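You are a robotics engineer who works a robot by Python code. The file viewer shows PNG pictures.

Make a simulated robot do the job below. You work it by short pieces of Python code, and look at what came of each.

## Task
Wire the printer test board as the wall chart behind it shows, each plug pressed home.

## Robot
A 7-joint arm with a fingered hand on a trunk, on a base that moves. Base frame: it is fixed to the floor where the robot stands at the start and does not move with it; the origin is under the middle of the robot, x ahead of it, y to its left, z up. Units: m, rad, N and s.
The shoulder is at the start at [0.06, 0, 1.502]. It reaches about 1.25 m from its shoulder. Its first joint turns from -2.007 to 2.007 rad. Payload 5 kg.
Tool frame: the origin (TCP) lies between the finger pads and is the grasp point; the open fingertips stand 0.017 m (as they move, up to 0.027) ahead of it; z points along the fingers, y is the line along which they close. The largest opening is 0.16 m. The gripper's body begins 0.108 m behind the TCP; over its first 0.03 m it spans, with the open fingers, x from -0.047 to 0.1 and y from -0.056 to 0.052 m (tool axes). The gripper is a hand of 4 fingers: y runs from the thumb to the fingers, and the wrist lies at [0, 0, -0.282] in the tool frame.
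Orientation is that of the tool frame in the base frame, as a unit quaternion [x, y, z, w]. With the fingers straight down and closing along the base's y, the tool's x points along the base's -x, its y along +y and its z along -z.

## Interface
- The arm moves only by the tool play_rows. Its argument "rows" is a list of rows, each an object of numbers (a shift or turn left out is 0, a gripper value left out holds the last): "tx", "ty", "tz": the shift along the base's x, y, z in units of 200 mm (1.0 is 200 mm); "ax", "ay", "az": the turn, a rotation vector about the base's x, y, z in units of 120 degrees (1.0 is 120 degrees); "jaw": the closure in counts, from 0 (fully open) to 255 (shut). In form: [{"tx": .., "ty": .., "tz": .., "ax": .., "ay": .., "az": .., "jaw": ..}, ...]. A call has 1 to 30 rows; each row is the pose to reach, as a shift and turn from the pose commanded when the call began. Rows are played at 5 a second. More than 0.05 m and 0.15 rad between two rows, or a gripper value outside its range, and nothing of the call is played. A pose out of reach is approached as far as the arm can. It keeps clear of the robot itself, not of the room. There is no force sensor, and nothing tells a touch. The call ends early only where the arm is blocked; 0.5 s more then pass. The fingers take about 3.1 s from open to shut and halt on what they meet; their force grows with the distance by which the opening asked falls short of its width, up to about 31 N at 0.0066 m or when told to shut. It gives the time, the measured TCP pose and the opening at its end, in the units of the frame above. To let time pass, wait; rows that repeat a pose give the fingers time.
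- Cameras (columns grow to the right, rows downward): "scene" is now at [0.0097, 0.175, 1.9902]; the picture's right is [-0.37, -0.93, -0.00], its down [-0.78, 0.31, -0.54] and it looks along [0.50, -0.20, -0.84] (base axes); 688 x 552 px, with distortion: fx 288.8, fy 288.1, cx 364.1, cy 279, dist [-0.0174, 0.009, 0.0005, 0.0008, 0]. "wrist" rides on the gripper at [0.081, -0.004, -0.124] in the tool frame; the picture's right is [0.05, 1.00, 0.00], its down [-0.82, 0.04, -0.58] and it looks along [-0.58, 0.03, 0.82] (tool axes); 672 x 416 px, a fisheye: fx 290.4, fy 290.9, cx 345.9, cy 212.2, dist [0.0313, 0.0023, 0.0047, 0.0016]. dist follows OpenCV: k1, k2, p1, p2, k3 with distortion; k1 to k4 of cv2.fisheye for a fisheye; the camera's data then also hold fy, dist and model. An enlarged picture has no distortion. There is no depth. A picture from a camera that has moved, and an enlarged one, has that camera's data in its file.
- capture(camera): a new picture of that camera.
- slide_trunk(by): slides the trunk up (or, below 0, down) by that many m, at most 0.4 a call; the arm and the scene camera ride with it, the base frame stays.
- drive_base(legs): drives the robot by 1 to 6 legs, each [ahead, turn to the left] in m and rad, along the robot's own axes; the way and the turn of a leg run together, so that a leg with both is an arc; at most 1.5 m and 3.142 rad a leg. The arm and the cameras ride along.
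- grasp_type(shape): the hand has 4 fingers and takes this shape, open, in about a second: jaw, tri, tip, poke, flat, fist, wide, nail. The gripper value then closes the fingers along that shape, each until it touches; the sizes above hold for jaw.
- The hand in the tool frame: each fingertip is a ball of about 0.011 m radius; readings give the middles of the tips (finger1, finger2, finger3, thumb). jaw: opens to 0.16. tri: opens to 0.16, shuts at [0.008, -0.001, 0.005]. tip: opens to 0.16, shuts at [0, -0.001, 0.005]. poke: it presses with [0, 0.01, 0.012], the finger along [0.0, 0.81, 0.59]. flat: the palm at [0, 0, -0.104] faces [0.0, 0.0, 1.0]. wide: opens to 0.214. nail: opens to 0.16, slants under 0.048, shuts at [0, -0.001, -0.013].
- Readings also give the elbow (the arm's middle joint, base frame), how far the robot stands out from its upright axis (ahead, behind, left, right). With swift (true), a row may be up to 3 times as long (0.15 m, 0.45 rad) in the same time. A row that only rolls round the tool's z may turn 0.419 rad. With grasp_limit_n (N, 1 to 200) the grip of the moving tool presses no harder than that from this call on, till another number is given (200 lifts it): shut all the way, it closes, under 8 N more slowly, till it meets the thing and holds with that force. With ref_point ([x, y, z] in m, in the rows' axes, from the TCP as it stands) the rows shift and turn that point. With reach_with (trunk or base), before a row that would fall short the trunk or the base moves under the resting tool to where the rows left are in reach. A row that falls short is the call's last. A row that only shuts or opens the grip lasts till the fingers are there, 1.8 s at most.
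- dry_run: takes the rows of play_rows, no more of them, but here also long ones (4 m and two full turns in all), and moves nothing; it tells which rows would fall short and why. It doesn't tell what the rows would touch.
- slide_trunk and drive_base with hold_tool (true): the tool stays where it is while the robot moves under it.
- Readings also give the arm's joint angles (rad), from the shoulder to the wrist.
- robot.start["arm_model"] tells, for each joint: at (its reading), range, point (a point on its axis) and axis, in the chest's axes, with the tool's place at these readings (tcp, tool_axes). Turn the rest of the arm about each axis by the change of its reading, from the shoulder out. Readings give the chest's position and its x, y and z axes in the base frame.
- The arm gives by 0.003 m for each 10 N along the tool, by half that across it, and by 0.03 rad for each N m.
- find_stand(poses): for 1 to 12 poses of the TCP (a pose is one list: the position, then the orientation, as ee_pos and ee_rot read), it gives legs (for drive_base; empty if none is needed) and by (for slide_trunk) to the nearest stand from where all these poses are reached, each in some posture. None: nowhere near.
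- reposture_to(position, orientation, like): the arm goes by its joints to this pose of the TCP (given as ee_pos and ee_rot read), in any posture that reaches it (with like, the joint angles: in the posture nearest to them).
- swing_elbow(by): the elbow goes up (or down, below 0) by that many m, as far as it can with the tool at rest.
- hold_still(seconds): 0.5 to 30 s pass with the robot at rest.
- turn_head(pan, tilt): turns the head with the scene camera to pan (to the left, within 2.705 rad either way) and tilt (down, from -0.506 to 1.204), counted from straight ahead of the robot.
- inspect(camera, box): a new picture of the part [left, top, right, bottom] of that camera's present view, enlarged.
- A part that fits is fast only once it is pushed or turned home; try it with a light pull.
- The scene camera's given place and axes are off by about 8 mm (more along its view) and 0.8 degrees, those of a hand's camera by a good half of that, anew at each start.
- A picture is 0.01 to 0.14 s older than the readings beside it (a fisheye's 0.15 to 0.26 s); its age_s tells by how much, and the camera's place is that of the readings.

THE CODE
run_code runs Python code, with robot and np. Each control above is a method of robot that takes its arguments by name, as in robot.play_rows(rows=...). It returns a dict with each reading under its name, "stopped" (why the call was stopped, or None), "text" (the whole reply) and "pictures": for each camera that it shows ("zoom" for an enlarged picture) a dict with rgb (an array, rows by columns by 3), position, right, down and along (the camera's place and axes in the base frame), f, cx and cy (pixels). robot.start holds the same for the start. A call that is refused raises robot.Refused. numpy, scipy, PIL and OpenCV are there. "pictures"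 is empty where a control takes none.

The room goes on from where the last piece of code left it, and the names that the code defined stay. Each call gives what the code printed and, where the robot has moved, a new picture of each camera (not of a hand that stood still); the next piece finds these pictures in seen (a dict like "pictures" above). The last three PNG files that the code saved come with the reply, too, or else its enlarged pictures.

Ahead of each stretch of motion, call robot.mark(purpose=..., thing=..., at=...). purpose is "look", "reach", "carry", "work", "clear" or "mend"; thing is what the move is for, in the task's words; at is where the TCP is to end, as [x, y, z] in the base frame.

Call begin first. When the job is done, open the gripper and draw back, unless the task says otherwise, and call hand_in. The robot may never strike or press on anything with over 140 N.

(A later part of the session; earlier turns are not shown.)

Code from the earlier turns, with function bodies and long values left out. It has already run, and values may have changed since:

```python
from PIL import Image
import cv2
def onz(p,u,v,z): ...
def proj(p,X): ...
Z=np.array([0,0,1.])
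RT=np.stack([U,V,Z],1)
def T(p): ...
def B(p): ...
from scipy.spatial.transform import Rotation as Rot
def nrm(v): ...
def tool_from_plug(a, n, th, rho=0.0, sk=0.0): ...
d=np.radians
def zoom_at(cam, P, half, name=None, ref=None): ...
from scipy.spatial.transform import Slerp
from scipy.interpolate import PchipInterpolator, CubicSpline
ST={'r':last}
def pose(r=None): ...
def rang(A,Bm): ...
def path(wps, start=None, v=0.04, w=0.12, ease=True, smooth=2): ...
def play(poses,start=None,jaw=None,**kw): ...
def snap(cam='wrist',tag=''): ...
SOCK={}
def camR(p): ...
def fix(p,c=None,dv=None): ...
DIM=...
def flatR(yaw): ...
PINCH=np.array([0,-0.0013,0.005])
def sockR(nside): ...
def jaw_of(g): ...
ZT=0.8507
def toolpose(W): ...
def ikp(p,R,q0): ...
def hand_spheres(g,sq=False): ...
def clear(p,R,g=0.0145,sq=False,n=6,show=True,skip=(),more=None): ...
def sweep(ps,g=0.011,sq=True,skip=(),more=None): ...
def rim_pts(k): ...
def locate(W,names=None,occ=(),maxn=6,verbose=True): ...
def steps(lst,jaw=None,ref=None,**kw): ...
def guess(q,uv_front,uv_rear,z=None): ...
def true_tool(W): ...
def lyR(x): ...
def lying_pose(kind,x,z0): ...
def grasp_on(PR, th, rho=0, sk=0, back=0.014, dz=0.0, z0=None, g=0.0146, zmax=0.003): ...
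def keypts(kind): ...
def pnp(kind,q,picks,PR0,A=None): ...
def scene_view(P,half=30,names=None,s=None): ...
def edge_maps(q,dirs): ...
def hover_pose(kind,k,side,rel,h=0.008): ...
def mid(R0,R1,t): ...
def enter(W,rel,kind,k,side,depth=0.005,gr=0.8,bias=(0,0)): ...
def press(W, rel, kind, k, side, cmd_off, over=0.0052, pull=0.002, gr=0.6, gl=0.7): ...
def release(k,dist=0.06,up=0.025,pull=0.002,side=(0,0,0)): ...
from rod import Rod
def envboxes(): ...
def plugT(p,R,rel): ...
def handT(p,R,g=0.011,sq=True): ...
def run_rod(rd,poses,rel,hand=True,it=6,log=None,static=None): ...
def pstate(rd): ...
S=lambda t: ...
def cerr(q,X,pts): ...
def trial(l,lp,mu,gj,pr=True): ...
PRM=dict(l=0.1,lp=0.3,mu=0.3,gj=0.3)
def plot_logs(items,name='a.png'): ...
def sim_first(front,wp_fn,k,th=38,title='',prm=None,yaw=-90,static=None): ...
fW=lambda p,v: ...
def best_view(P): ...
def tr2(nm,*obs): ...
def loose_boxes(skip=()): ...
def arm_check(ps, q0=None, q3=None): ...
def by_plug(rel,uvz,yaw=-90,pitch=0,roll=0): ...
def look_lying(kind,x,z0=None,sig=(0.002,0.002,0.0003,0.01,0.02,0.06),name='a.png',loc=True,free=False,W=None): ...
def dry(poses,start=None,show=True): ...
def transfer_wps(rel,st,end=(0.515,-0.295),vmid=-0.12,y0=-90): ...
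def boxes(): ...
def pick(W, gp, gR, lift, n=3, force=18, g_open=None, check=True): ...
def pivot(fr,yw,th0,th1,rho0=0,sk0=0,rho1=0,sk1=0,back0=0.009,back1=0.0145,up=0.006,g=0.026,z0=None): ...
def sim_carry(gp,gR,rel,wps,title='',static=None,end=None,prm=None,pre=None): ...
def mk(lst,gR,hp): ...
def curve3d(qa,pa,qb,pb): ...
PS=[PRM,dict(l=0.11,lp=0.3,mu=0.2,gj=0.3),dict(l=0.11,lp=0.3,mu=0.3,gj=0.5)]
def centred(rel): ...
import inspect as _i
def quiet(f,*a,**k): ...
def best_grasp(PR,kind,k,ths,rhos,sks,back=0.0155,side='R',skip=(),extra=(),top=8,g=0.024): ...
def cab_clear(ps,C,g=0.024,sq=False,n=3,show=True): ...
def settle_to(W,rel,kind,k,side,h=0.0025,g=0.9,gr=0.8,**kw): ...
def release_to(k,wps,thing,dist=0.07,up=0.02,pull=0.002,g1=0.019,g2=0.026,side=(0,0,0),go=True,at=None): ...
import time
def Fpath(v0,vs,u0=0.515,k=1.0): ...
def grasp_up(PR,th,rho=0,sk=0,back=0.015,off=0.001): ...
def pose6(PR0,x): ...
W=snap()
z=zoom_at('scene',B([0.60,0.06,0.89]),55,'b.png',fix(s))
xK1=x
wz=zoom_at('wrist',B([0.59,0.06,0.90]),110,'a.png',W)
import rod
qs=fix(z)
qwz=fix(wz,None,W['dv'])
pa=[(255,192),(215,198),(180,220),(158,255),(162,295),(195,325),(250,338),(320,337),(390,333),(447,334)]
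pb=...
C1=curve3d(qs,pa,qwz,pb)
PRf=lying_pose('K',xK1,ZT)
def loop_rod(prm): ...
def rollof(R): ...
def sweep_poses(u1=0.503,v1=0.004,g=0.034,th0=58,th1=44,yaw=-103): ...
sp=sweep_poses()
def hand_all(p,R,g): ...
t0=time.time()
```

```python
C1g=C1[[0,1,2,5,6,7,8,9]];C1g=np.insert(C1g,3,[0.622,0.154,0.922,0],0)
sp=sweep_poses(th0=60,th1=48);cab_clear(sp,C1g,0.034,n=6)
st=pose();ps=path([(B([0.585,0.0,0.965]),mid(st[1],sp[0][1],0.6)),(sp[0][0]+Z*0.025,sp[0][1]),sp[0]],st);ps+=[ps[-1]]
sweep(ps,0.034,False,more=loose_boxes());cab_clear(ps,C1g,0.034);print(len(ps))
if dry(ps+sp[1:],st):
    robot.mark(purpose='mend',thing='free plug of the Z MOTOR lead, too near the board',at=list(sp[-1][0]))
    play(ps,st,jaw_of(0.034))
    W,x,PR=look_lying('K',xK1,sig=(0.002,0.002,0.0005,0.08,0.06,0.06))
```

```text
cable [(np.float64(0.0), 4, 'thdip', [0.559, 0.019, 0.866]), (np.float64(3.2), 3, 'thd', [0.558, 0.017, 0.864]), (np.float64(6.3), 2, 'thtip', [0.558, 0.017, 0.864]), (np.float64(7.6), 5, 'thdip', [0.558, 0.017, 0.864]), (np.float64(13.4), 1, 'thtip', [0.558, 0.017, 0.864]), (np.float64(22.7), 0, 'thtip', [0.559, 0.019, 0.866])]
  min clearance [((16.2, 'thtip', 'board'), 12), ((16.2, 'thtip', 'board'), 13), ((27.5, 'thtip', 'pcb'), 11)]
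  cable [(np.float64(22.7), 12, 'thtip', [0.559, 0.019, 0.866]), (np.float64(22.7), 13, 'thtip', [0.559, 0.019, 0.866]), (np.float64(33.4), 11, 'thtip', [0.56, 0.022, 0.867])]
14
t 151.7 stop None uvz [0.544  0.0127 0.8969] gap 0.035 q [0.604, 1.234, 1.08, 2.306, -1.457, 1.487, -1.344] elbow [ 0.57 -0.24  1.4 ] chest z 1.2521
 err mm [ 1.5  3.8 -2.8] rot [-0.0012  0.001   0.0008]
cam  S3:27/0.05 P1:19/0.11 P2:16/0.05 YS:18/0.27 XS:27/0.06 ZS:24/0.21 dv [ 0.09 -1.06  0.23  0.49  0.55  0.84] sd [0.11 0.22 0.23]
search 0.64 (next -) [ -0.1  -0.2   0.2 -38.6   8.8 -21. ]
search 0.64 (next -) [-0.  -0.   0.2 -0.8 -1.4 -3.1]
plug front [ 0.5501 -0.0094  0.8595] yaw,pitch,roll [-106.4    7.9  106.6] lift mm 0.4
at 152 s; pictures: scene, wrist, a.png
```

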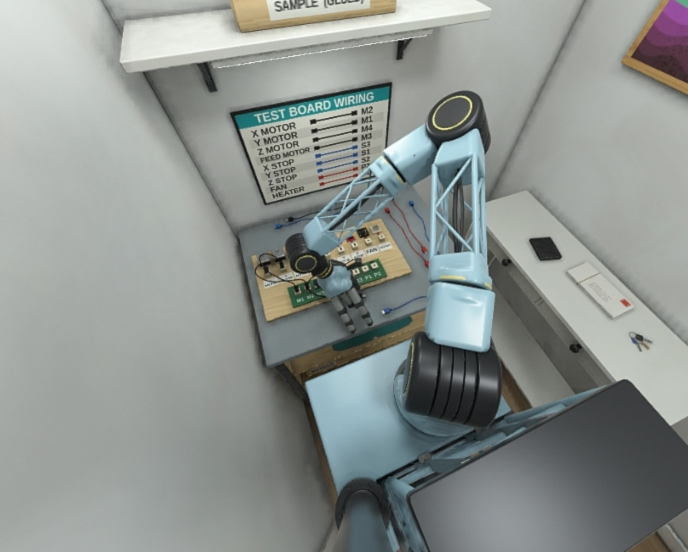

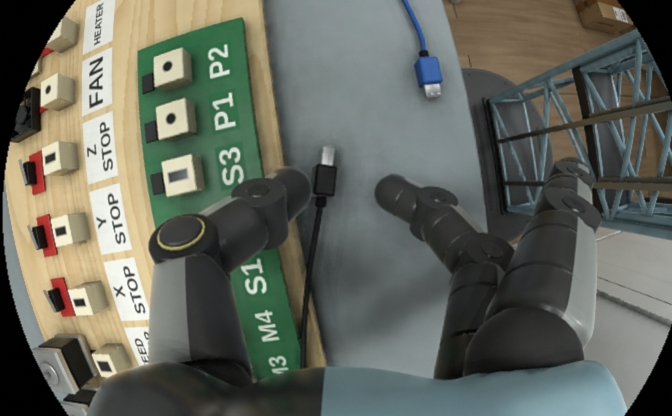

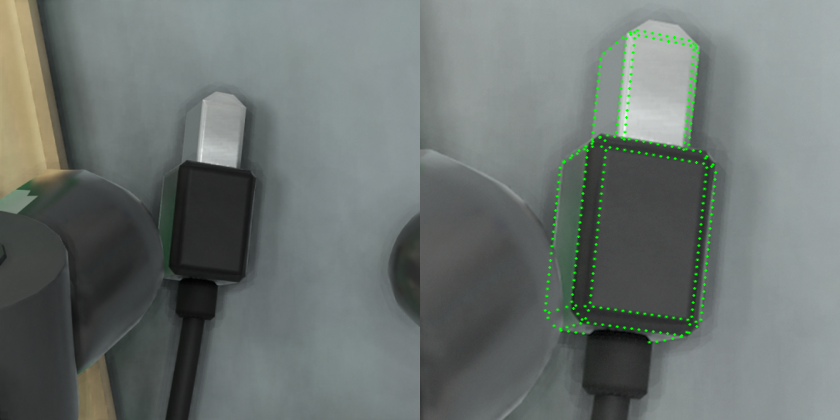

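```python
g=0.034;thumb=np.array([0,-g/2-0.0139,0.0042]);sp=[]
for (u,v,zz,th) in[(0.573,0.0,0.8815,60),(0.5645,0.002,0.876,60),(0.554,0.004,0.871,57),(0.542,0.006,0.868,53),(0.527,0.008,0.867,48)]:
    R=tool_from_plug(flatR(d(-103))[:,0],Z,d(th),d(2),0);sp.append((B([u,v,zz])-R@thumb,R))
st=true_tool(W);ps=path(sp,st,v=0.007,w=0.05,ease=False);ps+=[ps[-1]];print(len(ps));sweep(ps,g,False,more=loose_boxes())
if dry(ps,st):
    play(ps,st,jaw_of(g))
    W=snap();Wz=zoom_at('wrist',B([0.505,0.005,0.858]),56,'a.png',W)
```

```text
10
  min clearance [((1.8, 'thtip', 'board'), 1), ((2.5, 'thtip', 'board'), 2), ((3.6, 'thtip', 'table'), 8)]
t 154.2 stop None uvz [0.5003 0.0179 0.8771] gap 0.0374 q [0.415, 1.29, 0.967, 2.306, -1.428, 1.599, -1.161] elbow [ 0.61 -0.16  1.37] chest z 1.2518
 err mm [2.6 0.2 5.9] rot [-0.0056 -0.0292  0.0066]
at 154 s; pictures: scene, wrist, a.png
```

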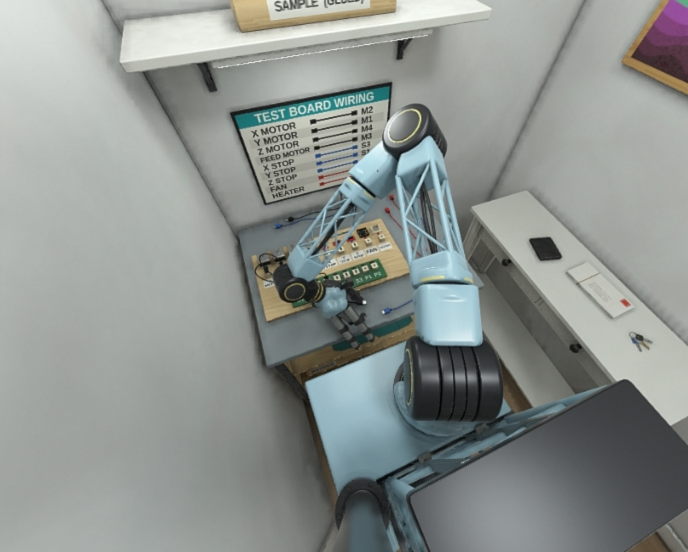

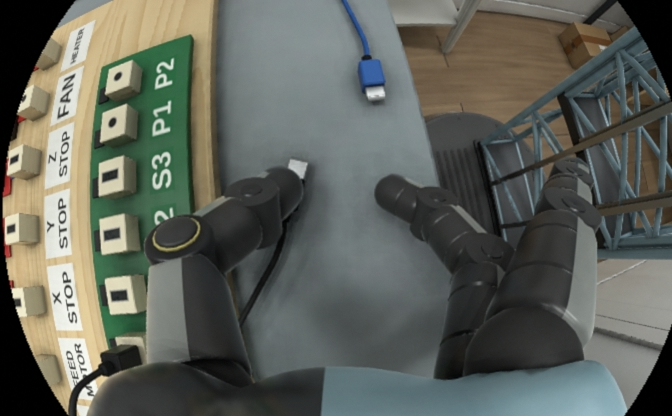

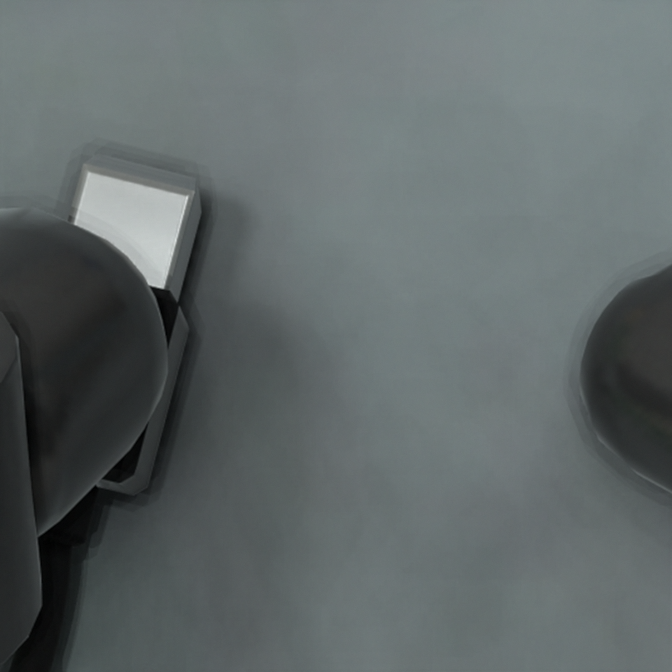

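```python
locate(W,['S2','S3','P1','P2','S1']);qw=fix(Wz,None,W['dv'])
a=T(onz(qw,138,184,ZT+0.011));b=T(onz(qw,112,272,ZT+0.011));print(a,b,np.degrees(np.arctan2(*(a-b)[[1,0]])))
yw=np.arctan2(*(a-b)[[1,0]]);fr=a[:2]-0.0118*np.array([np.cos(yw),np.sin(yw)])
W,x,PR=look_lying('K',[fr[0],fr[1],0,yw,0,0],sig=(0.0015,0.0015,0.0005,0.04,0.04,0.06),W=W,loc=False);print(W['rd']['fingertips'])
o=best_grasp(PR,'K','ZM',[36,40,44,48],[-2,0,2],[-4,0,4,7],back=0.015)
```

```text
cam  S2:31/0.05 S3:25/0.08 P1:20/0.12 P2:18/0.14 S1:25/0.05 dv [ 1.1  -0.86 -0.93  0.14 -1.12  0.72] sd [0.26 0.33 0.28]
[ 0.5216 -0.0111  0.8617] [ 0.5257 -0.0025  0.8617] -115.26928021205238
search 0.63 (next 0.63) [  1.4   0.3  -0.3 -25.   -2.9  23. ]
search 0.65 (next 0.62) [ -0.   -0.   -0.1 -11.4   8.7  -1.6]
plug front [ 0.5259 -0.0016  0.8584] yaw,pitch,roll [-114.1    0.3   -2.1] lift mm 0.4
[[0.0293, 0.1228, -0.0127], [0.0, 0.0282, 0.0062], [-0.03, 0.1252, -0.015], [0.0001, -0.0338, 0.0045]]
(-3.9, 48, -2, 0, np.float64(4.6), (-3.7, 'thdip', 'board'), (-1.9, 'f1tip', 'pcb'), (-2.9, 'f1tip', 'M3'))
(-4.3, 48, -2, 4, np.float64(4.6), (-3.7, 'thdip', 'board'), (-3.4, 'thpip', 'shaftFM'), (-1.5, 'thpip', 'shaftFM'))
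(np.float64(-5.0), 48, 0, 0, np.float64(5.2), (-4.4, 'thdip', 'board'), (-1.9, 'f1tip', 'pcb'), (-2.9, 'f1tip', 'M3'))
(np.float64(-5.5), 48, 0, 4, np.float64(5.3), (-4.4, 'thdip', 'board'), (-2.9, 'thpip', 'shaftFM'), (-1.2, 'thpip', 'shaftFM'))
(np.float64(-6.2), 44, 0, 0, np.float64(5.3), (-5.5, 'thdip', 'board'), (-0.4, 'f1tip', 'pcb'), (-0.4, 'f1tip', 'M3'))
(-6.2, 44, -2, 0, np.float64(4.6), (-6.0, 'f3tip', 'table'), (-0.4, 'f1tip', 'pcb'), (-0.4, 'f1tip', 'M3'))
(-6.5, 44, -2, 4, np.float64(4.6), (-5.9, 'f3tip', 'table'), (-0.2, 'f1tip', 'M3'), (0.2, 'thd', 'motZM'))
(np.float64(-6.6), 48, 2, 0, np.float64(5.9), (-5.1, 'thdip', 'board'), (-1.9, 'f1tip', 'pcb'), (-2.9, 'f1tip', 'M3'))
at 154 s; pictures: a.png
```

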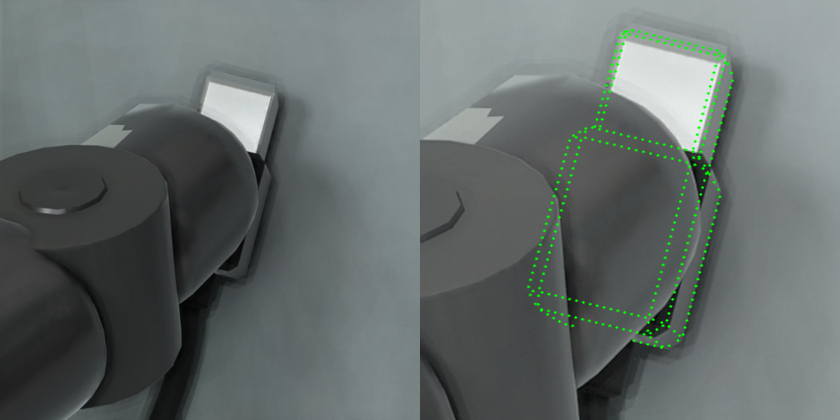

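```python
P,R=pose();th_w=R@np.array([0,-0.0338,0.0045])
r=steps([(-0.002,0,0.0025,0,0,0),(-0.009,0.002,0.003,0,0,d(2)),(-0.018,0.004,0.003,0,0,d(4)),(-0.026,0.006,0.003,0,0,d(6)),(-0.026,0.006,0.010,0,0,d(6)),(-0.022,0.005,0.019,0,0,d(4)),(-0.008,0.002,0.021,0,0,d(0)),(0.0,0.0,0.019,0,0,d(-3)),(0.0,0.0,0.019,0,0,d(-3))],jaw=jaw_of(0.03),ref=th_w)
W=snap();Wz=zoom_at('wrist',B([0.505,0.01,0.858]),56,'a.png',W)
```

```text
t 156.2 stop None uvz [0.4986 0.0181 0.8904] gap 0.0297 q [0.443, 1.271, 0.997, 2.292, -1.358, 1.593, -1.178] elbow [ 0.6  -0.18  1.38] chest z 1.2504
at 156 s; pictures: scene, wrist, a.png
```

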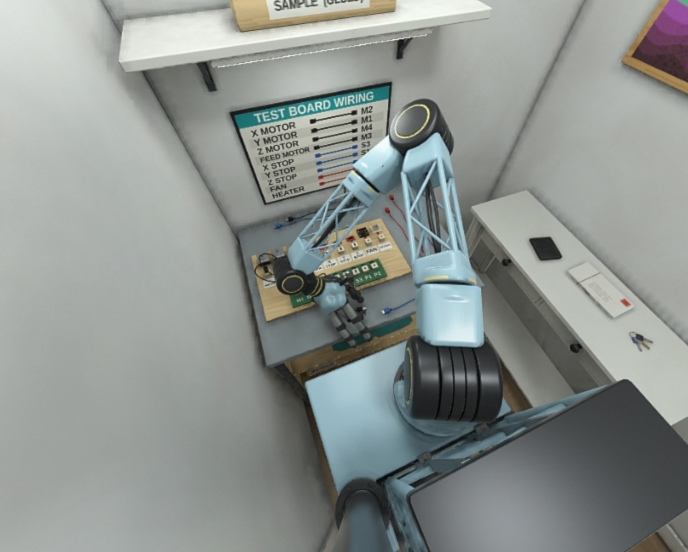

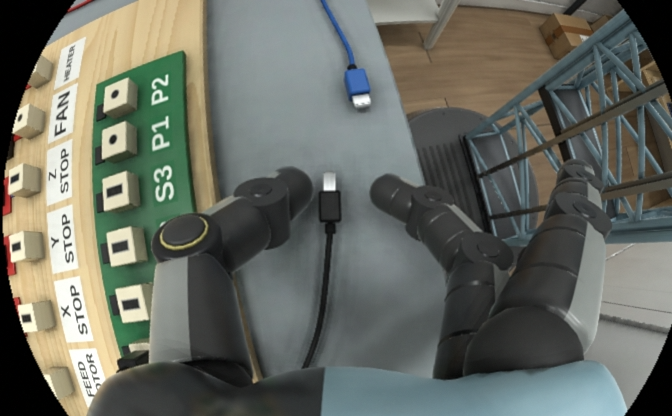

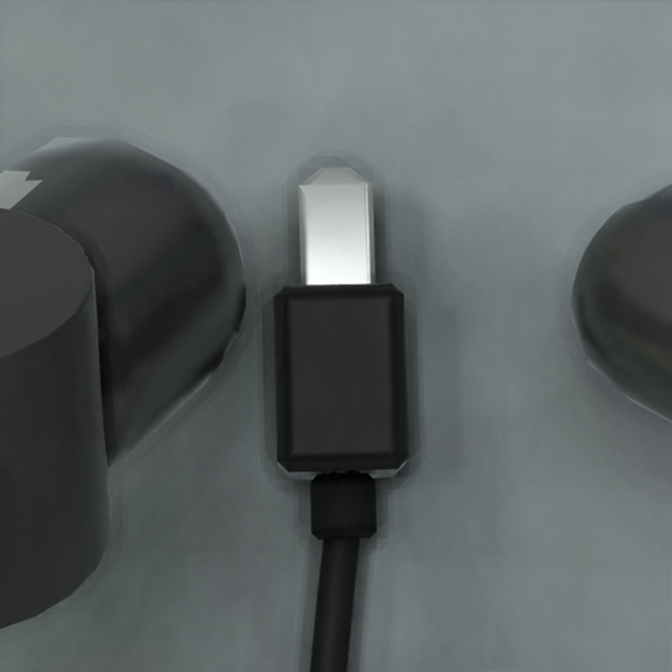

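```python
locate(W,['S2','S3','P1','P2','S1']);qw=fix(Wz,None,W['dv'])
fr,yw=guess(qw,(340,286),(342,468),ZT+0.0148);print(fr,np.degrees(yw))
W,x,PR=look_lying('K',[fr[0],fr[1],0,yw,0,d(90)],sig=(0.0015,0.0015,0.0005,0.06,0.05,0.04),W=W,loc=False)
z=zoom_at('scene',B([0.56,0.07,0.88]),50,'b.png')
```

```text
cam  S2:24/0.06 S3:26/0.06 P1:20/0.13 P2:20/0.07 S1:24/0.04 dv [ 2.21 -0.54 -0.15  1.28 -0.61 -2.  ] sd [0.27 0.33 0.29]
[0.502  0.0091] -102.53946774289487
search 0.56 (next 0.55) [ 0.6 -0.6  0.2 89.3 17.5 23.6]
search 0.62 (next -) [ 0.1 -0.3  0.2 43.4 -1.7 10.5]
plug front [0.5028 0.0083 0.858 ] yaw,pitch,roll [-101.8   -2.    97.6] lift mm -1.4
at 156 s; pictures: a.png, b.png
```

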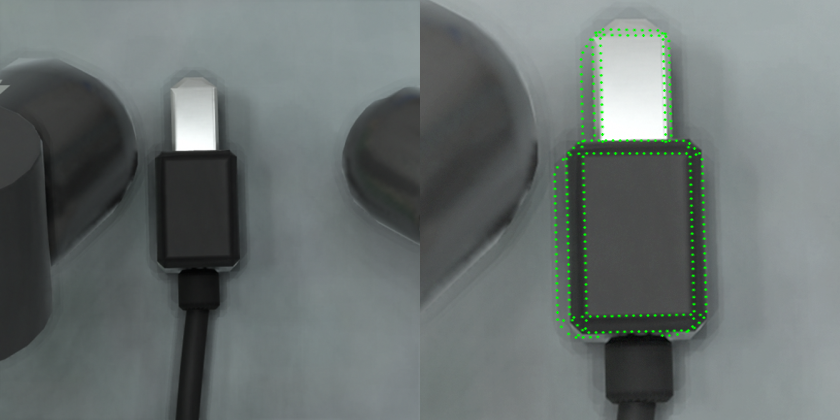

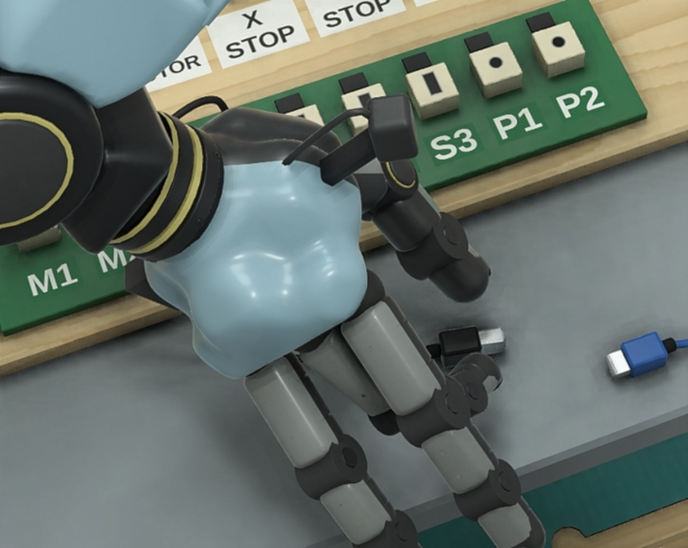

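```python
x0=x.copy();x0[4]=0;x0[5]=d(90)
W,x,PR=look_lying('K',x0,sig=(0.001,0.001,0.0003,0.01,0.02,0.04),W=W,loc=False)
gp,gR=grasp_on(PR,d(35),0,0,back=0.015,g=0.014);rl=(gR.T@(PR[0]-gp),gR.T@PR[1])
for sd_ in'RL': hp=hover_pose('K','ZM',sd_,rl,0);print(sd_,T(hp[1][:,0]),T(hp[1][:,1]))
print(DIM,PINCH)
```

```text
search 0.54 (next -) [ -0.3   0.6  -0.1 -11.9  -9.6   1.2]
search 0.56 (next -) [-0.   0.1 -0.2 -8.4  1.8 -6.4]
plug front [0.5021 0.0088 0.8583] yaw,pitch,roll [-102.2    0.3   88.8] lift mm 0.1
  pinch over axis mm 5.1, finger3 over table mm -9.4, hand elevation 35
R [ 0.8191 -0.0069 -0.5736] [-0.0085 -1.     -0.    ]
L [-0.8191  0.0069 -0.5736] [ 0.0085  1.     -0.    ]
{'K': array([0.0199, 0.0148, 0.0142, 0.0118, 0.0117, 0.0081, 0.0016, 0.0007]), 'B': array([0.0199, 0.0148, 0.0142, 0.009 , 0.0117, 0.0045, 0.0015, 0.0005]), 'R': array([0.0199, 0.0148, 0.0142, 0.009 , 0.005 , 0.005 , 0.0015, 0.0005])} [ 0.     -0.0013  0.005 ]
at 156 s; pictures: a.png
```

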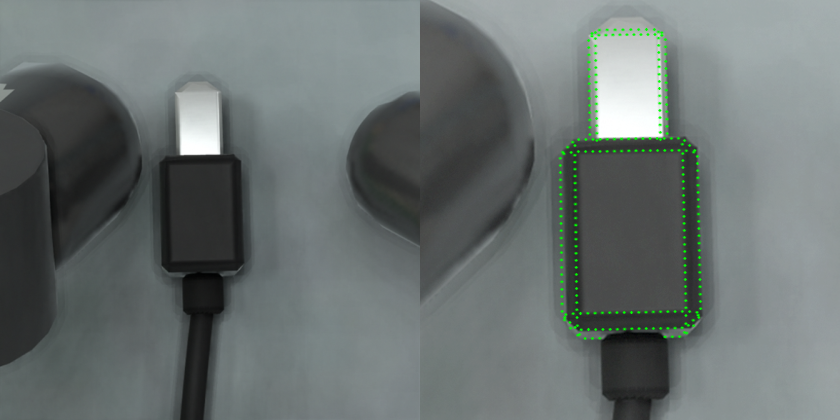

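```python
o=best_grasp(PR,'K','ZM',[33,36,39,42],[-2,0,2],[-4,0,4,8],back=0.015,side='L')
gp,gR=grasp_on(PR,d(37),d(0),d(2),back=0.015,g=0.014);rl=(gR.T@(PR[0]-gp),gR.T@PR[1]);hm=hover_pose('K','ZM','L',rl,-0.0118)
clear(gp,gR,0.026,False,5,more=loose_boxes());clear(*hm,0.011,True,8,skip=('ZM',));clear(*hm,0.02,False,8,skip=('ZM',))
print(dry([hm]),T(hm[0]+hm[1]@np.array([0.081,-0.004,-0.124])),T(hm[0]-hm[1][:,2]*0.282));print(ikp(*hm,ST['r']['joint angles']))
```

```text
(9.1, 42, 2, 4, np.float64(-0.3), (9.7, 'f3dip', 'table'), (10.7, 'f3tip', 'bootXM'), (12.8, 'f2dip', 'bootYM'))
(7.1, 39, 2, 4, np.float64(-0.3), (7.7, 'thpip', 'pcb'), (10.4, 'f3tip', 'bootXM'), (12.6, 'f2dip', 'bootYM'))
(6.6, 39, 0, 0, np.float64(-0.3), (8.3, 'f3m', 'table'), (6.6, 'f1tip', 'board'), (9.8, 'f2dip', 'bootYM'))
(6.3, 42, 0, 4, np.float64(-0.3), (6.7, 'f3dip', 'table'), (6.7, 'f1tip', 'XM'), (11.3, 'f2dip', 'plugYM'))
(5.9, 36, 2, 0, np.float64(-0.3), (6.5, 'thpip', 'board'), (6.1, 'f3tip', 'bootXM'), (10.5, 'f2dip', 'bootYM'))
(5.7, 39, 2, 0, np.float64(-0.3), (8.8, 'thpip', 'board'), (5.9, 'f3tip', 'bootXM'), (10.5, 'f2dip', 'plugYM'))
(5.7, 36, 0, 0, np.float64(-0.3), (5.7, 'f3m', 'table'), (7.9, 'f1tip', 'board'), (9.6, 'f2dip', 'bootYM'))
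(5.5, 42, 2, 8, np.float64(-0.3), (6.5, 'f3dip', 'table'), (12.1, 'f1tip', 'XM'), (13.1, 'thd', 'FM'))
  pinch over axis mm 5.1, finger3 over table mm -8.3, hand elevation 37
   [(0.0, 'thtip', 'table'), (2.0, 'f2tip', 'table'), (5.7, 'f3m', 'table'), (8.3, 'thpip', 'pcb'), (8.6, 'thpip', 'board')]
   [(8.3, 'f1tip', 'XM'), (10.8, 'f1tip', 'board'), (10.9, 'f3tip', 'bootXM'), (11.8, 'f3tip', 'plugXM'), (12.4, 'f2dip', 'plugYM'), (13.0, 'f1tip', 'plugXM'), (13.2, 'f2dip', 'bootYM'), (17.3, 'f1tip', 'bootXM')]
   [(9.5, 'f2dip', 'plugYM'), (9.6, 'f2dip', 'bootYM'), (14.2, 'thtip', 'FM'), (15.9, 'f3tip', 'bootXM'), (16.9, 'f2tip', 'YM'), (22.8, 'f3tip', 'plugXM'), (23.0, 'thtip', 'board'), (23.3, 'f1tip', 'plugXM')]
True [0.6097 0.1589 0.9566] [0.5792 0.157  1.1315]
(array([-0.1615,  0.7628,  0.2057,  2.3016, -2.6466,  0.6188,  1.3509]), np.float64(5.578228069586468e-07), np.float64(7.376085315617372e-06), array([[ 0.1482, -0.0291,  1.1505],
       [ 0.1482, -0.0291,  1.2505],
       [ 0.2516, -0.0319,  1.3587],
       [ 0.5238, -0.0304,  1.582 ],
       [ 0.5769, -0.0036,  1.4403],
       [ 0.5987,  0.0435,  1.1313],
       [ 0.6404,  0.037 ,  1.0754]]))
at 156 s; pictures: scene, wrist
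```

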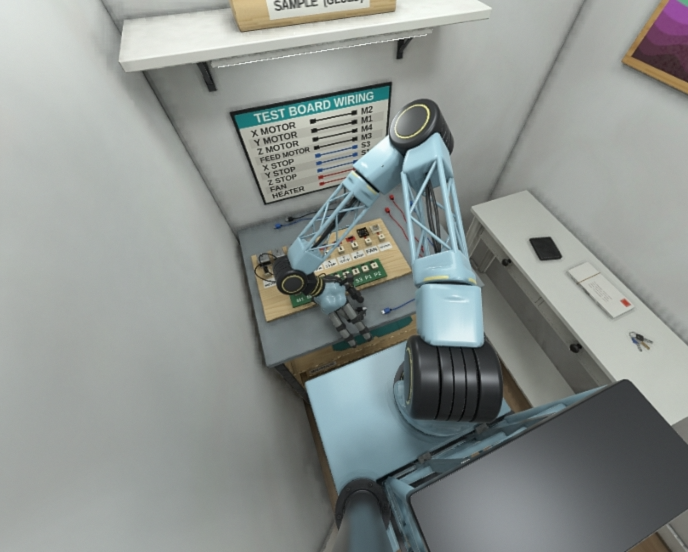

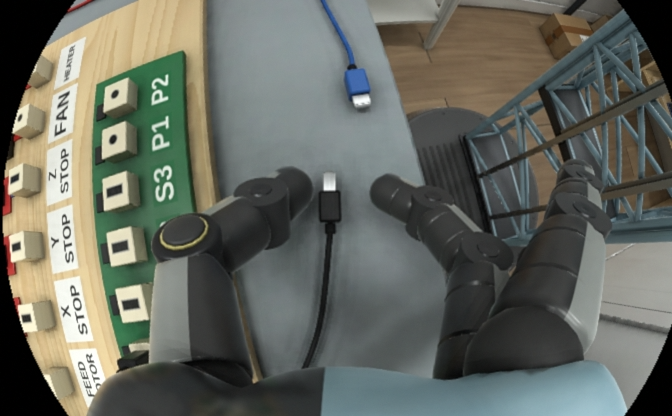

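```python
def sim_second(rd,ps,rel,title='',it=5,flip=False):
    log=[];prev=ps[0];F=np.diag([1,-1,-1.]) if flip else np.eye(3)
    for p,R in ps:
        n=max(1,int(max(np.linalg.norm(p-prev[0])/0.002,rang(R,prev[1])/0.02)));sl=Slerp([0,1],Rot.from_matrix([prev[1],R]))
        for i in range(1,n+1):
            pp=prev[0]+(p-prev[0])*i/n;RR=sl(i/n).as_matrix();rd.sph=handT(pp,RR);a,b=plugT(pp,RR,rel);rd.goal=(a,b@F)
            for _ in range(it): rd.step()
        prev=(p,R);log.append((rd.nodes().copy(),rd.plug(),rd.fh,np.linalg.norm(rd.F),pp,RR))
    rd.settle(200);print(title,'max hand F %.2f'%max(l[2] for l in log),'end %.2f'%rd.fh,pstate(rd));return title,log,rd
def wrist_pred(pose_,X,name=None):
    p,R=pose_;P0,R0=toolpose(W);q=dict(fix(W));dR=R@R0.T
    q['position']=p+dR@(q['position']-P0)
    for k in('right','down','along'): q[k]=dR@np.array(q[k])
    im=np.full((416,672,3),255,np.uint8);Xd=CubicSpline(np.arange(len(X)),X)(np.linspace(0,len(X)-1,100));uv=proj(q,np.array([B(x) for x in Xd]))
    cv2.polylines(im,[uv.astype(np.int32)],False,(255,0,0),3)
    for k in SOCK:
        c=proj(q,B(SOCK[k]))
        if np.isfinite(c).all(): cv2.circle(im,tuple(int(v) for v in c),4,(0,0,255),-1);cv2.putText(im,k,tuple(int(v)+4 for v in c),0,0.4,(0,0,0),1)
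    return im
hp=hover_pose('K','ZM','L',rl,0.008);bk=-hp[1][:,2]
wps=mk([(0.505,0.028,0.91,0.04),(0.53,0.07,0.985,0.4),(0.60,0.13,1.03,0.85)],gR,hp)+[(hp[0]+bk*0.085+Z*0.02,hp[1]),(hp[0]+bk*0.03+Z*0.003,hp[1]),hp]
ps=path(wps,(gp,gR));print(len(ps),dry(ps));items=[];ims=[]
for tw in(0,1):
    rd=loop_rod(dict(l=0.1,lp=0.3,mu=0.5,gj=0.6));a,b=plugT(gp,gR,rl);fl=rd.R[-1][:,1]@b[:,1]<0
    F=np.diag([1,-1,-1.]) if fl else np.eye(3);rd.goal=(a,b@F);rd.settle(300)
    if tw:
        for an in np.linspace(0,np.pi,12): rd.goal=(a,b@F@Rot.from_rotvec([an,0,0]).as_matrix());rd.settle(30)
        fl=not fl
    items.append(sim_second(rd,[(gp,gR)]+ps,rl,'tw%d'%tw,flip=fl));print(np.round(rd.nodes()[::2],3).tolist());ims.append(wrist_pred(hp,rd.nodes()))
plot_logs(items,'a.png');Image.fromarray(np.hstack(ims)).save('b.png')
```

```text
22 True
len 0.281 free-twist wide axis [-0.27 -0.04  0.96]
tw0 max hand F 8.20 end 0.01 front [0.757 0.163 0.907] yaw 153 pitch 90 wide-tilt 0 apex 1.026
[[0.64, 0.088, 0.913], [0.643, 0.086, 0.953], [0.657, 0.087, 0.991], [0.684, 0.098, 1.019], [0.717, 0.12, 1.026], [0.743, 0.143, 1.008], [0.756, 0.159, 0.973], [0.757, 0.163, 0.933]]
len 0.281 free-twist wide axis [-0.27 -0.04  0.96]
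tw1 max hand F 6.69 end 0.02 front [0.757 0.163 0.907] yaw 123 pitch 89 wide-tilt 1 apex 1.025
[[0.64, 0.088, 0.913], [0.642, 0.086, 0.954], [0.655, 0.088, 0.992], [0.682, 0.098, 1.019], [0.716, 0.118, 1.025], [0.743, 0.141, 1.007], [0.756, 0.157, 0.973], [0.757, 0.162, 0.933]]
at 156 s; pictures: scene, wrist, a.png, b.png
```

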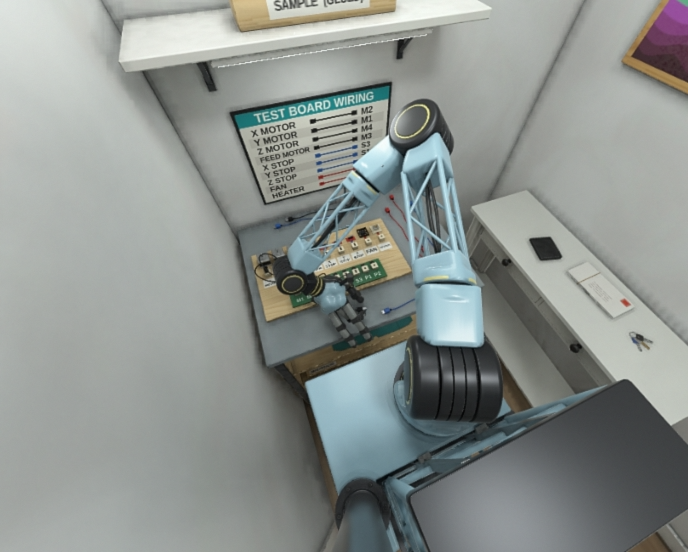

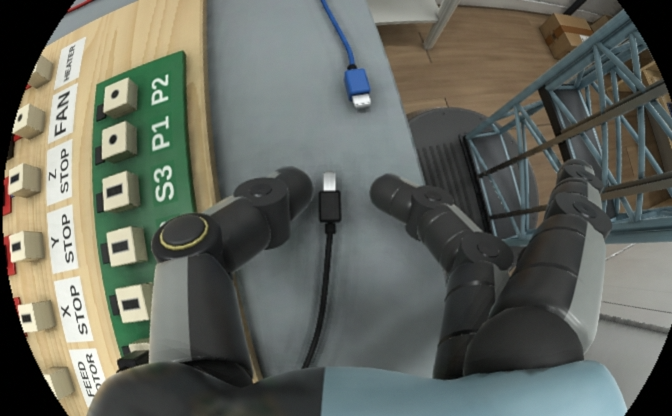

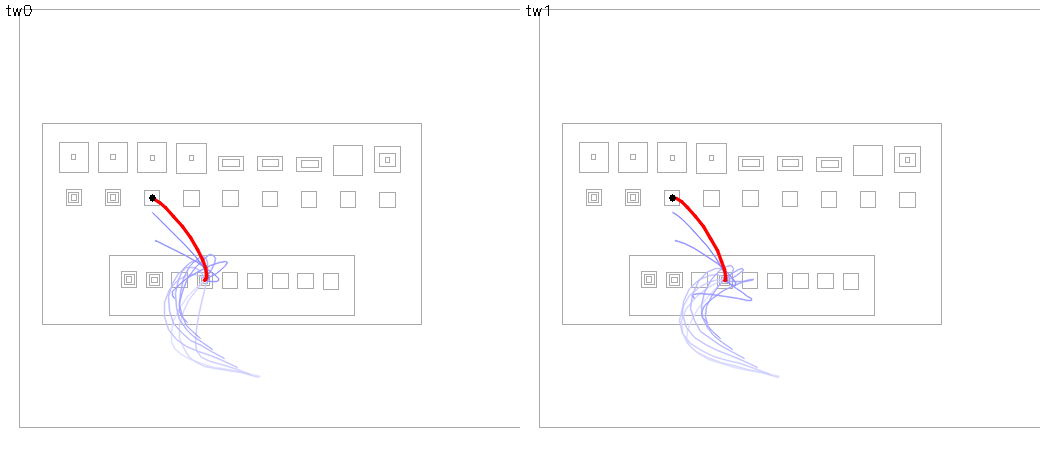

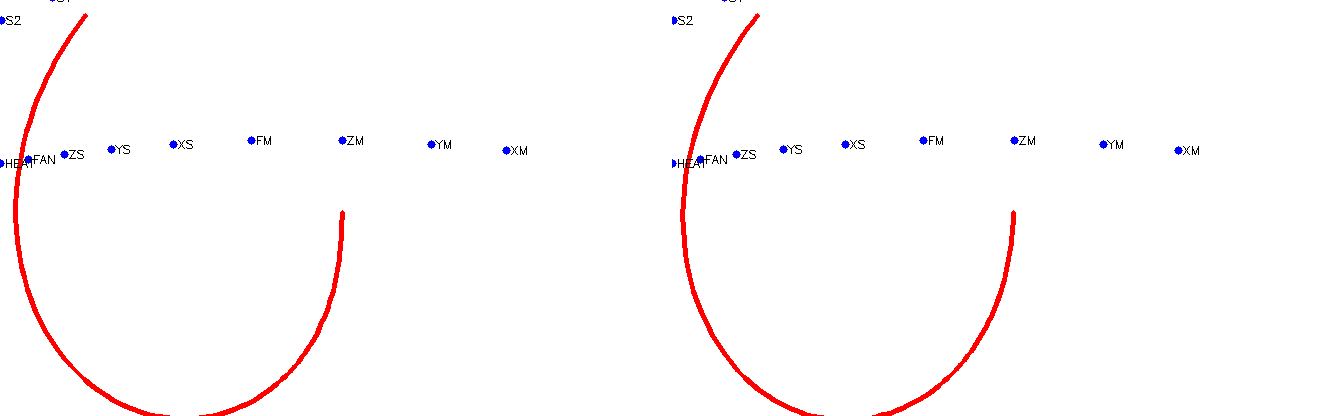

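```python
print([round(l[2],2) for l in items[0][1]]);print([round(l[2],2) for l in items[1][1]])
def try_path(lst,tws=(0,1),show=True):
    wps=mk(lst,gR,hp)+[(hp[0]+bk*0.085+Z*0.025,hp[1]),(hp[0]+bk*0.03+Z*0.003,hp[1]),hp];ps=path(wps,(gp,gR));its=[]
    for tw in tws:
        rd=loop_rod(dict(l=0.1,lp=0.3,mu=0.5,gj=0.6));a,b=plugT(gp,gR,rl);fl=rd.R[-1][:,1]@b[:,1]<0
        F=np.diag([1,-1,-1.]) if fl else np.eye(3);rd.goal=(a,b@F);rd.settle(300)
        if tw:
            for an in np.linspace(0,np.pi,12): rd.goal=(a,b@F@Rot.from_rotvec([an,0,0]).as_matrix());rd.settle(30)
            fl=not fl
        its.append(sim_second(rd,[(gp,gR)]+ps,rl,'tw%d'%tw,flip=fl));print([round(l[2],2) for l in its[-1][1]])
    return ps,its
psA,itA=try_path([(0.50,0.03,0.915,0.04),(0.50,0.07,1.0,0.4),(0.56,0.14,1.07,0.85)])
psB,itB=try_path([(0.50,0.035,0.915,0.06),(0.495,0.11,0.98,0.55),(0.56,0.18,1.05,0.95)])
plot_logs(itA+itB,'a.png')
```

```text
[8.2, 3.46, 3.41, 3.06, 0.07, 0.0, 0.0, 0.0, 0.0, 0.0, 0.0, 0.0, 0.0, 0.0, 0.0, 0.0, 0.0, 0.0, 0.0, 0.0, 0.0, 0.01, 0.01]
[6.69, 4.31, 0.0, 0.0, 0.0, 0.0, 0.0, 0.0, 0.0, 0.0, 0.0, 0.0, 0.0, 0.0, 0.0, 0.0, 0.0, 0.03, 0.02, 0.02, 0.01, 0.01, 0.02]
len 0.281 free-twist wide axis [-0.27 -0.04  0.96]
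tw0 max hand F 8.20 end 0.01 front [0.757 0.163 0.907] yaw 153 pitch 90 wide-tilt 0 apex 1.026
[8.2, 3.04, 3.07, 0.85, 0.0, 0.0, 0.0, 0.0, 0.0, 0.0, 0.0, 0.0, 0.0, 0.0, 0.0, 0.0, 0.0, 0.0, 0.0, 0.0, 0.0, 0.0, 0.0, 0.01, 0.01]
len 0.281 free-twist wide axis [-0.27 -0.04  0.96]
tw1 max hand F 6.69 end 0.02 front [0.757 0.163 0.907] yaw 123 pitch 89 wide-tilt 1 apex 1.025
[6.69, 1.62, 0.0, 0.0, 0.0, 0.0, 0.0, 0.0, 0.0, 0.0, 0.0, 0.0, 0.0, 0.0, 0.0, 0.0, 0.0, 0.0, 0.01, 0.03, 0.03, 0.02, 0.01, 0.01, 0.02]
len 0.281 free-twist wide axis [-0.27 -0.04  0.96]
tw0 max hand F 8.20 end 0.01 front [0.757 0.163 0.907] yaw 153 pitch 90 wide-tilt 0 apex 1.026
[8.2, 2.86, 3.48, 0.23, 0.0, 0.0, 0.0, 0.0, 0.0, 0.0, 0.0, 0.0, 0.0, 0.0, 0.0, 0.0, 0.0, 0.0, 0.0, 0.0, 0.0, 0.0, 0.0, 0.0, 0.01, 0.01]
len 0.281 free-twist wide axis [-0.27 -0.04  0.96]
tw1 max hand F 6.69 end 0.02 front [0.757 0.163 0.907] yaw 123 pitch 89 wide-tilt 1 apex 1.025
[6.69, 0.18, 0.0, 0.0, 0.0, 0.0, 0.0, 0.0, 0.0, 0.0, 0.0, 0.0, 0.0, 0.0, 0.0, 0.0, 0.0, 0.0, 0.0, 0.0, 0.03, 0.03, 0.02, 0.01, 0.01, 0.02]
at 156 s; pictures: a.png
```

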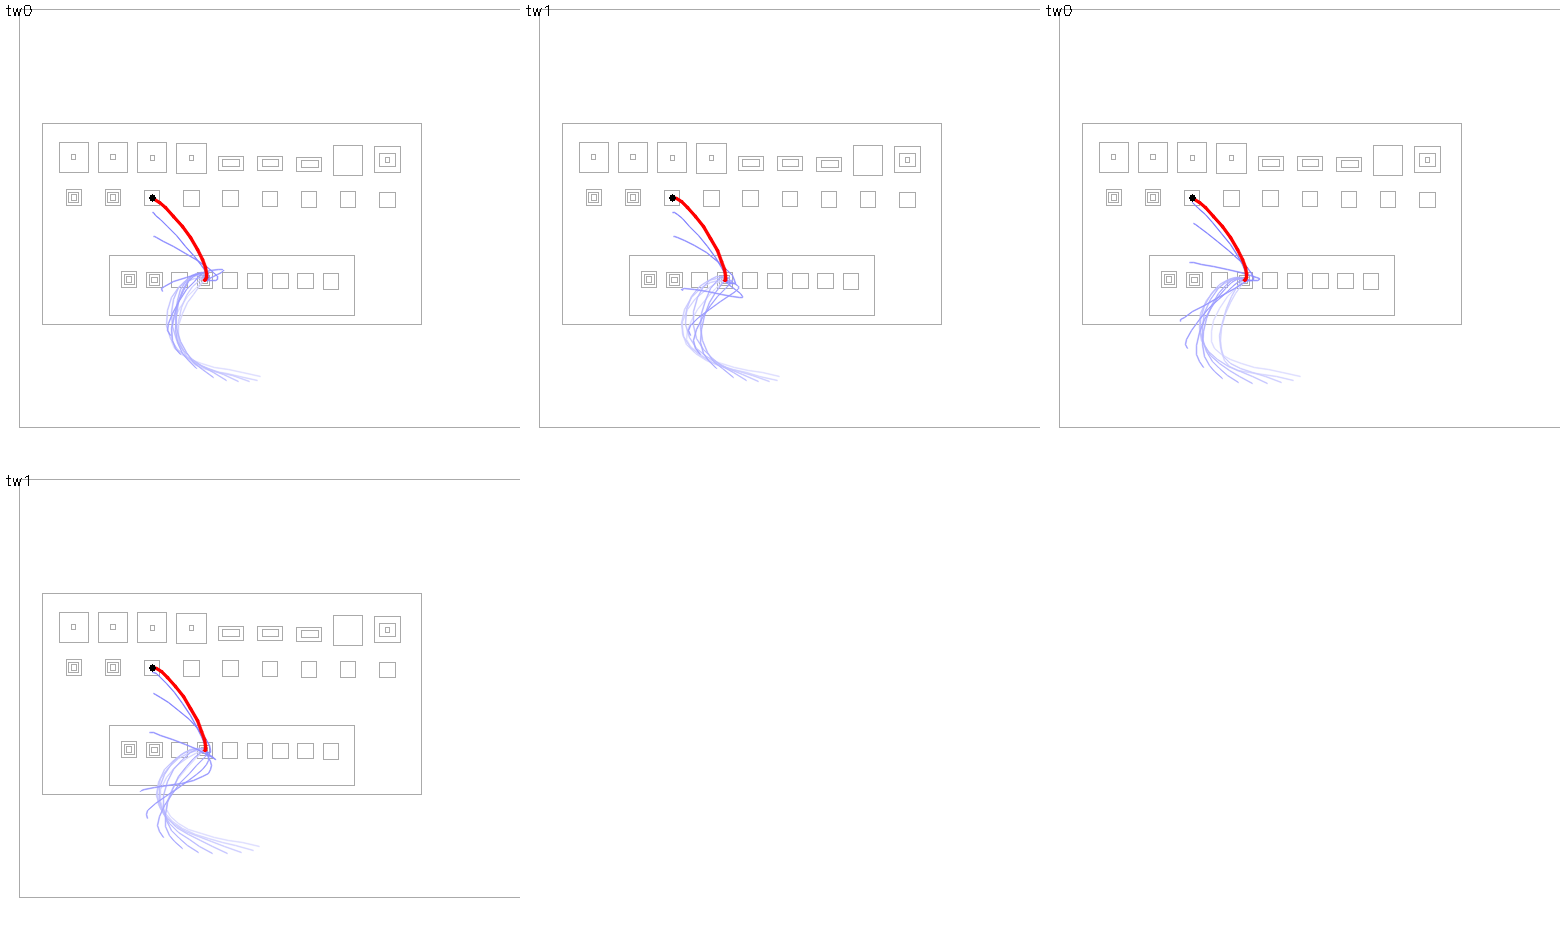

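```python
gp,gR=grasp_on(PR,d(39),d(0.5),d(2),back=0.0145,g=0.014)
st=true_tool(W);ps=path([(gp+Z*0.012,mid(st[1],gR,0.8)),(gp+Z*0.005,gR)],st,v=0.012,w=0.07);ps+=[ps[-1]];print(len(ps))
if dry(ps,st):
    robot.mark(purpose='reach',thing='free plug of the Z MOTOR lead',at=list(gp))
    play(ps,st,jaw_of(0.027))
    W,x,PR=look_lying('K',x0,sig=(0.0015,0.0015,0.0006,0.02,0.03,0.04))
```

```text
pinch over axis mm 5.2, finger3 over table mm -5.9, hand elevation 39
6
t 157.6 stop None uvz [0.5055 0.0271 0.8704] gap 0.0271 q [0.307, 1.339, 0.908, 2.183, -1.333, 1.688, -1.175] elbow [ 0.63 -0.11  1.34] chest z 1.2524
 err mm [ 0.1  0.1 -1.5] rot [-0.002   0.0078  0.0015]
cam  dv [0. 0. 0. 0. 0. 0.] sd [1. 1. 1.]
search 0.61 (next -) [ -2.6  -0.5   0.6 -24.2   3.2  13.1]
search 0.64 (next -) [ -0.    0.1   0.4 -19.2  -3.    1.5]
plug front [0.5035 0.0102 0.8562] yaw,pitch,roll [-101.7   -0.8   87.5] lift mm -2.4
at 158 s; pictures: scene, wrist, a.png
```

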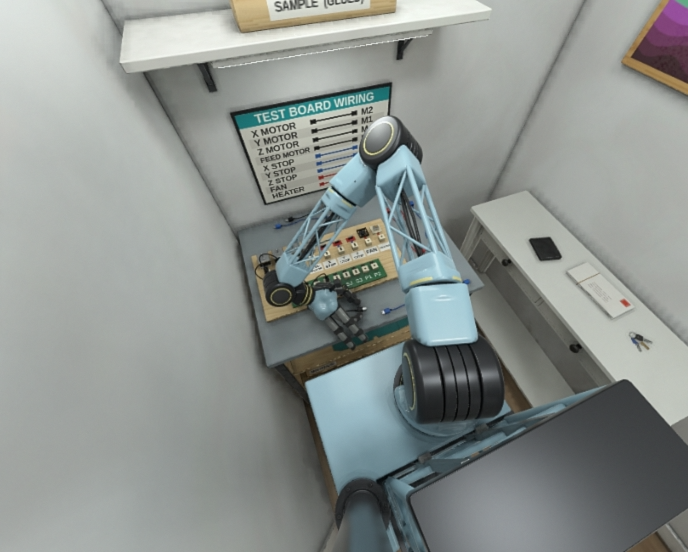

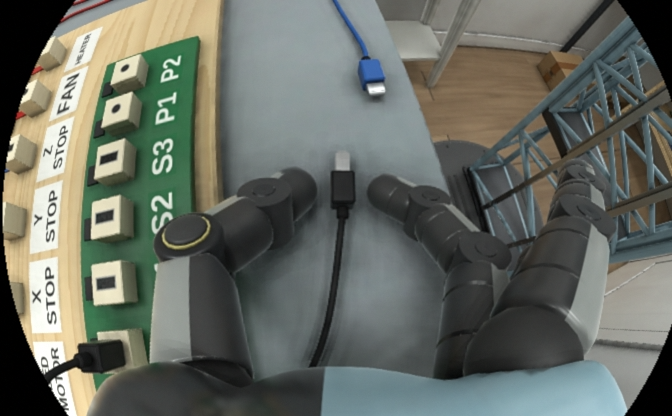

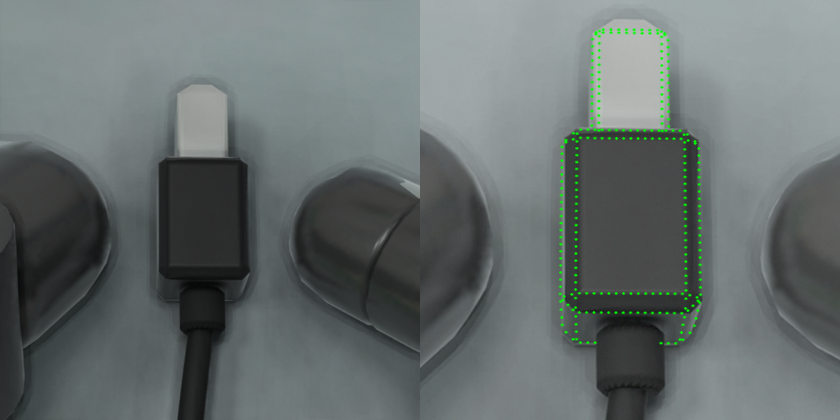

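```python
locate(W,['S1','S2','S3','P1','P2'])
W,x,PR=look_lying('K',x0,sig=(0.0015,0.0015,0.0003,0.01,0.02,0.04),W=W,loc=False);print(T(true_tool(W)[0]),T(gp))
```

```text
cam  dv [0. 0. 0. 0. 0. 0.] sd [1. 1. 1.]
search 0.57 (next -) [-2.6 -0.3  0.1 -4.8 15.3  2.2]
search 0.60 (next -) [ -0.   -0.2   0.3 -18.5 -12.3   3.1]
plug front [0.5037 0.0104 0.8568] yaw,pitch,roll [-101.6   -0.3   88.7] lift mm -1.6
[0.5072 0.0278 0.8701] [0.5054 0.0269 0.8669]
at 158 s; pictures: a.png
```

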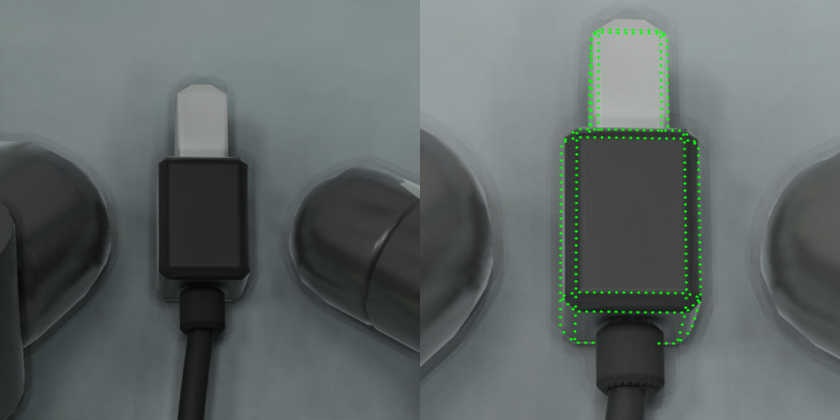

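```python
W=snap();q=fix(W);ims=[]
for k in['S1','S2','S3','P1']:
    p=zoom_at('wrist',B(SOCK[k]),40,None,q);im=p['rgb'].copy()
    for pt in proj(fix(p),rim_pts(k)[0]): cv2.circle(im,tuple(int(v) for v in pt),2,(255,0,0),-1)
    ims.append(cv2.resize(im,(380,380),interpolation=cv2.INTER_AREA))
Image.fromarray(np.hstack(ims)).save('a.png'); print(locate(W,['S1','S2','S3','P1','P2'])); print(T(toolpose(W)[0]),T(pose()[0]))
```

```text
cam  P2:6/0.08 dv [-0.36  0.63  0.09 -0.42 -0.16 -0.53] sd [0.78 0.63 0.73]
[-0.0004  0.0006  0.0001 -0.0004 -0.0002 -0.0005]
[0.5072 0.0278 0.8701] [0.5055 0.0271 0.8704]
at 158 s; pictures: a.png
```

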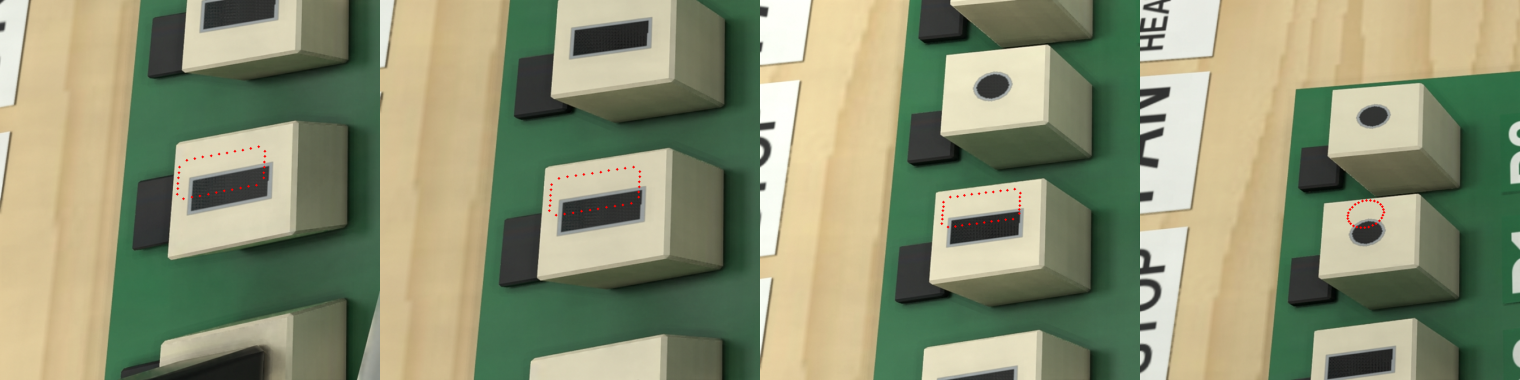

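```python
src=_i.getsource(locate).replace("def locate(W,names=None,occ=(),maxn=6,verbose=True):","def locate(W,names=None,occ=(),maxn=6,verbose=True,dv0=None,pr=(0.001,0.002)):").replace("dv=np.zeros(6)\n","dv=np.zeros(6) if dv0 is None else np.array(dv0,float)\n").replace("dv[:3]/0.001,dv[3:]/0.002]","dv[:3]/pr[0],dv[3:]/pr[1]]").replace("pr=0\n","prf=0\n").replace("pr=pr+map_coordinates","prf=prf+map_coordinates").replace("g=pr[:,2:]-pr[:,:-2]","g=prf[:,2:]-prf[:,:-2]")
exec(src)
print(W.get('age_s'))
for s0 in(0.013,-0.013): locate(W,['S1','S2','S3','P1','P2'],dv0=[0,0,0,s0,0,0],pr=(0.002,0.01))
q=scene_view(B([0.64,0.0,0.88]),20,names=['S3','P1','P2','ZS','FAN','HEAT','YS','XS','S2'])
```

```text
0.183
cam  S1:32/0.03 S2:26/0.04 S3:24/0.06 P1:19/0.05 P2:18/0.15 dv [ 2.07 -3.09 -1.26 -5.95 -7.21  9.05] sd [0.49 0.55 0.63]
cam  S1:7/0.07 dv [ 0.99  0.05 -1.19 -2.26 -6.18  0.26] sd [1.43 1.35 1.6 ]
scene ['S3', 'P1', 'P2', 'ZS', 'FAN', 'HEAT', 'YS', 'S2'] [ 0.02 -0.04 -0.22  0.2   0.35 -0.04]
at 158 s; pictures: 658_zoom.png, 659_zoom.png, 660_zoom.png
```

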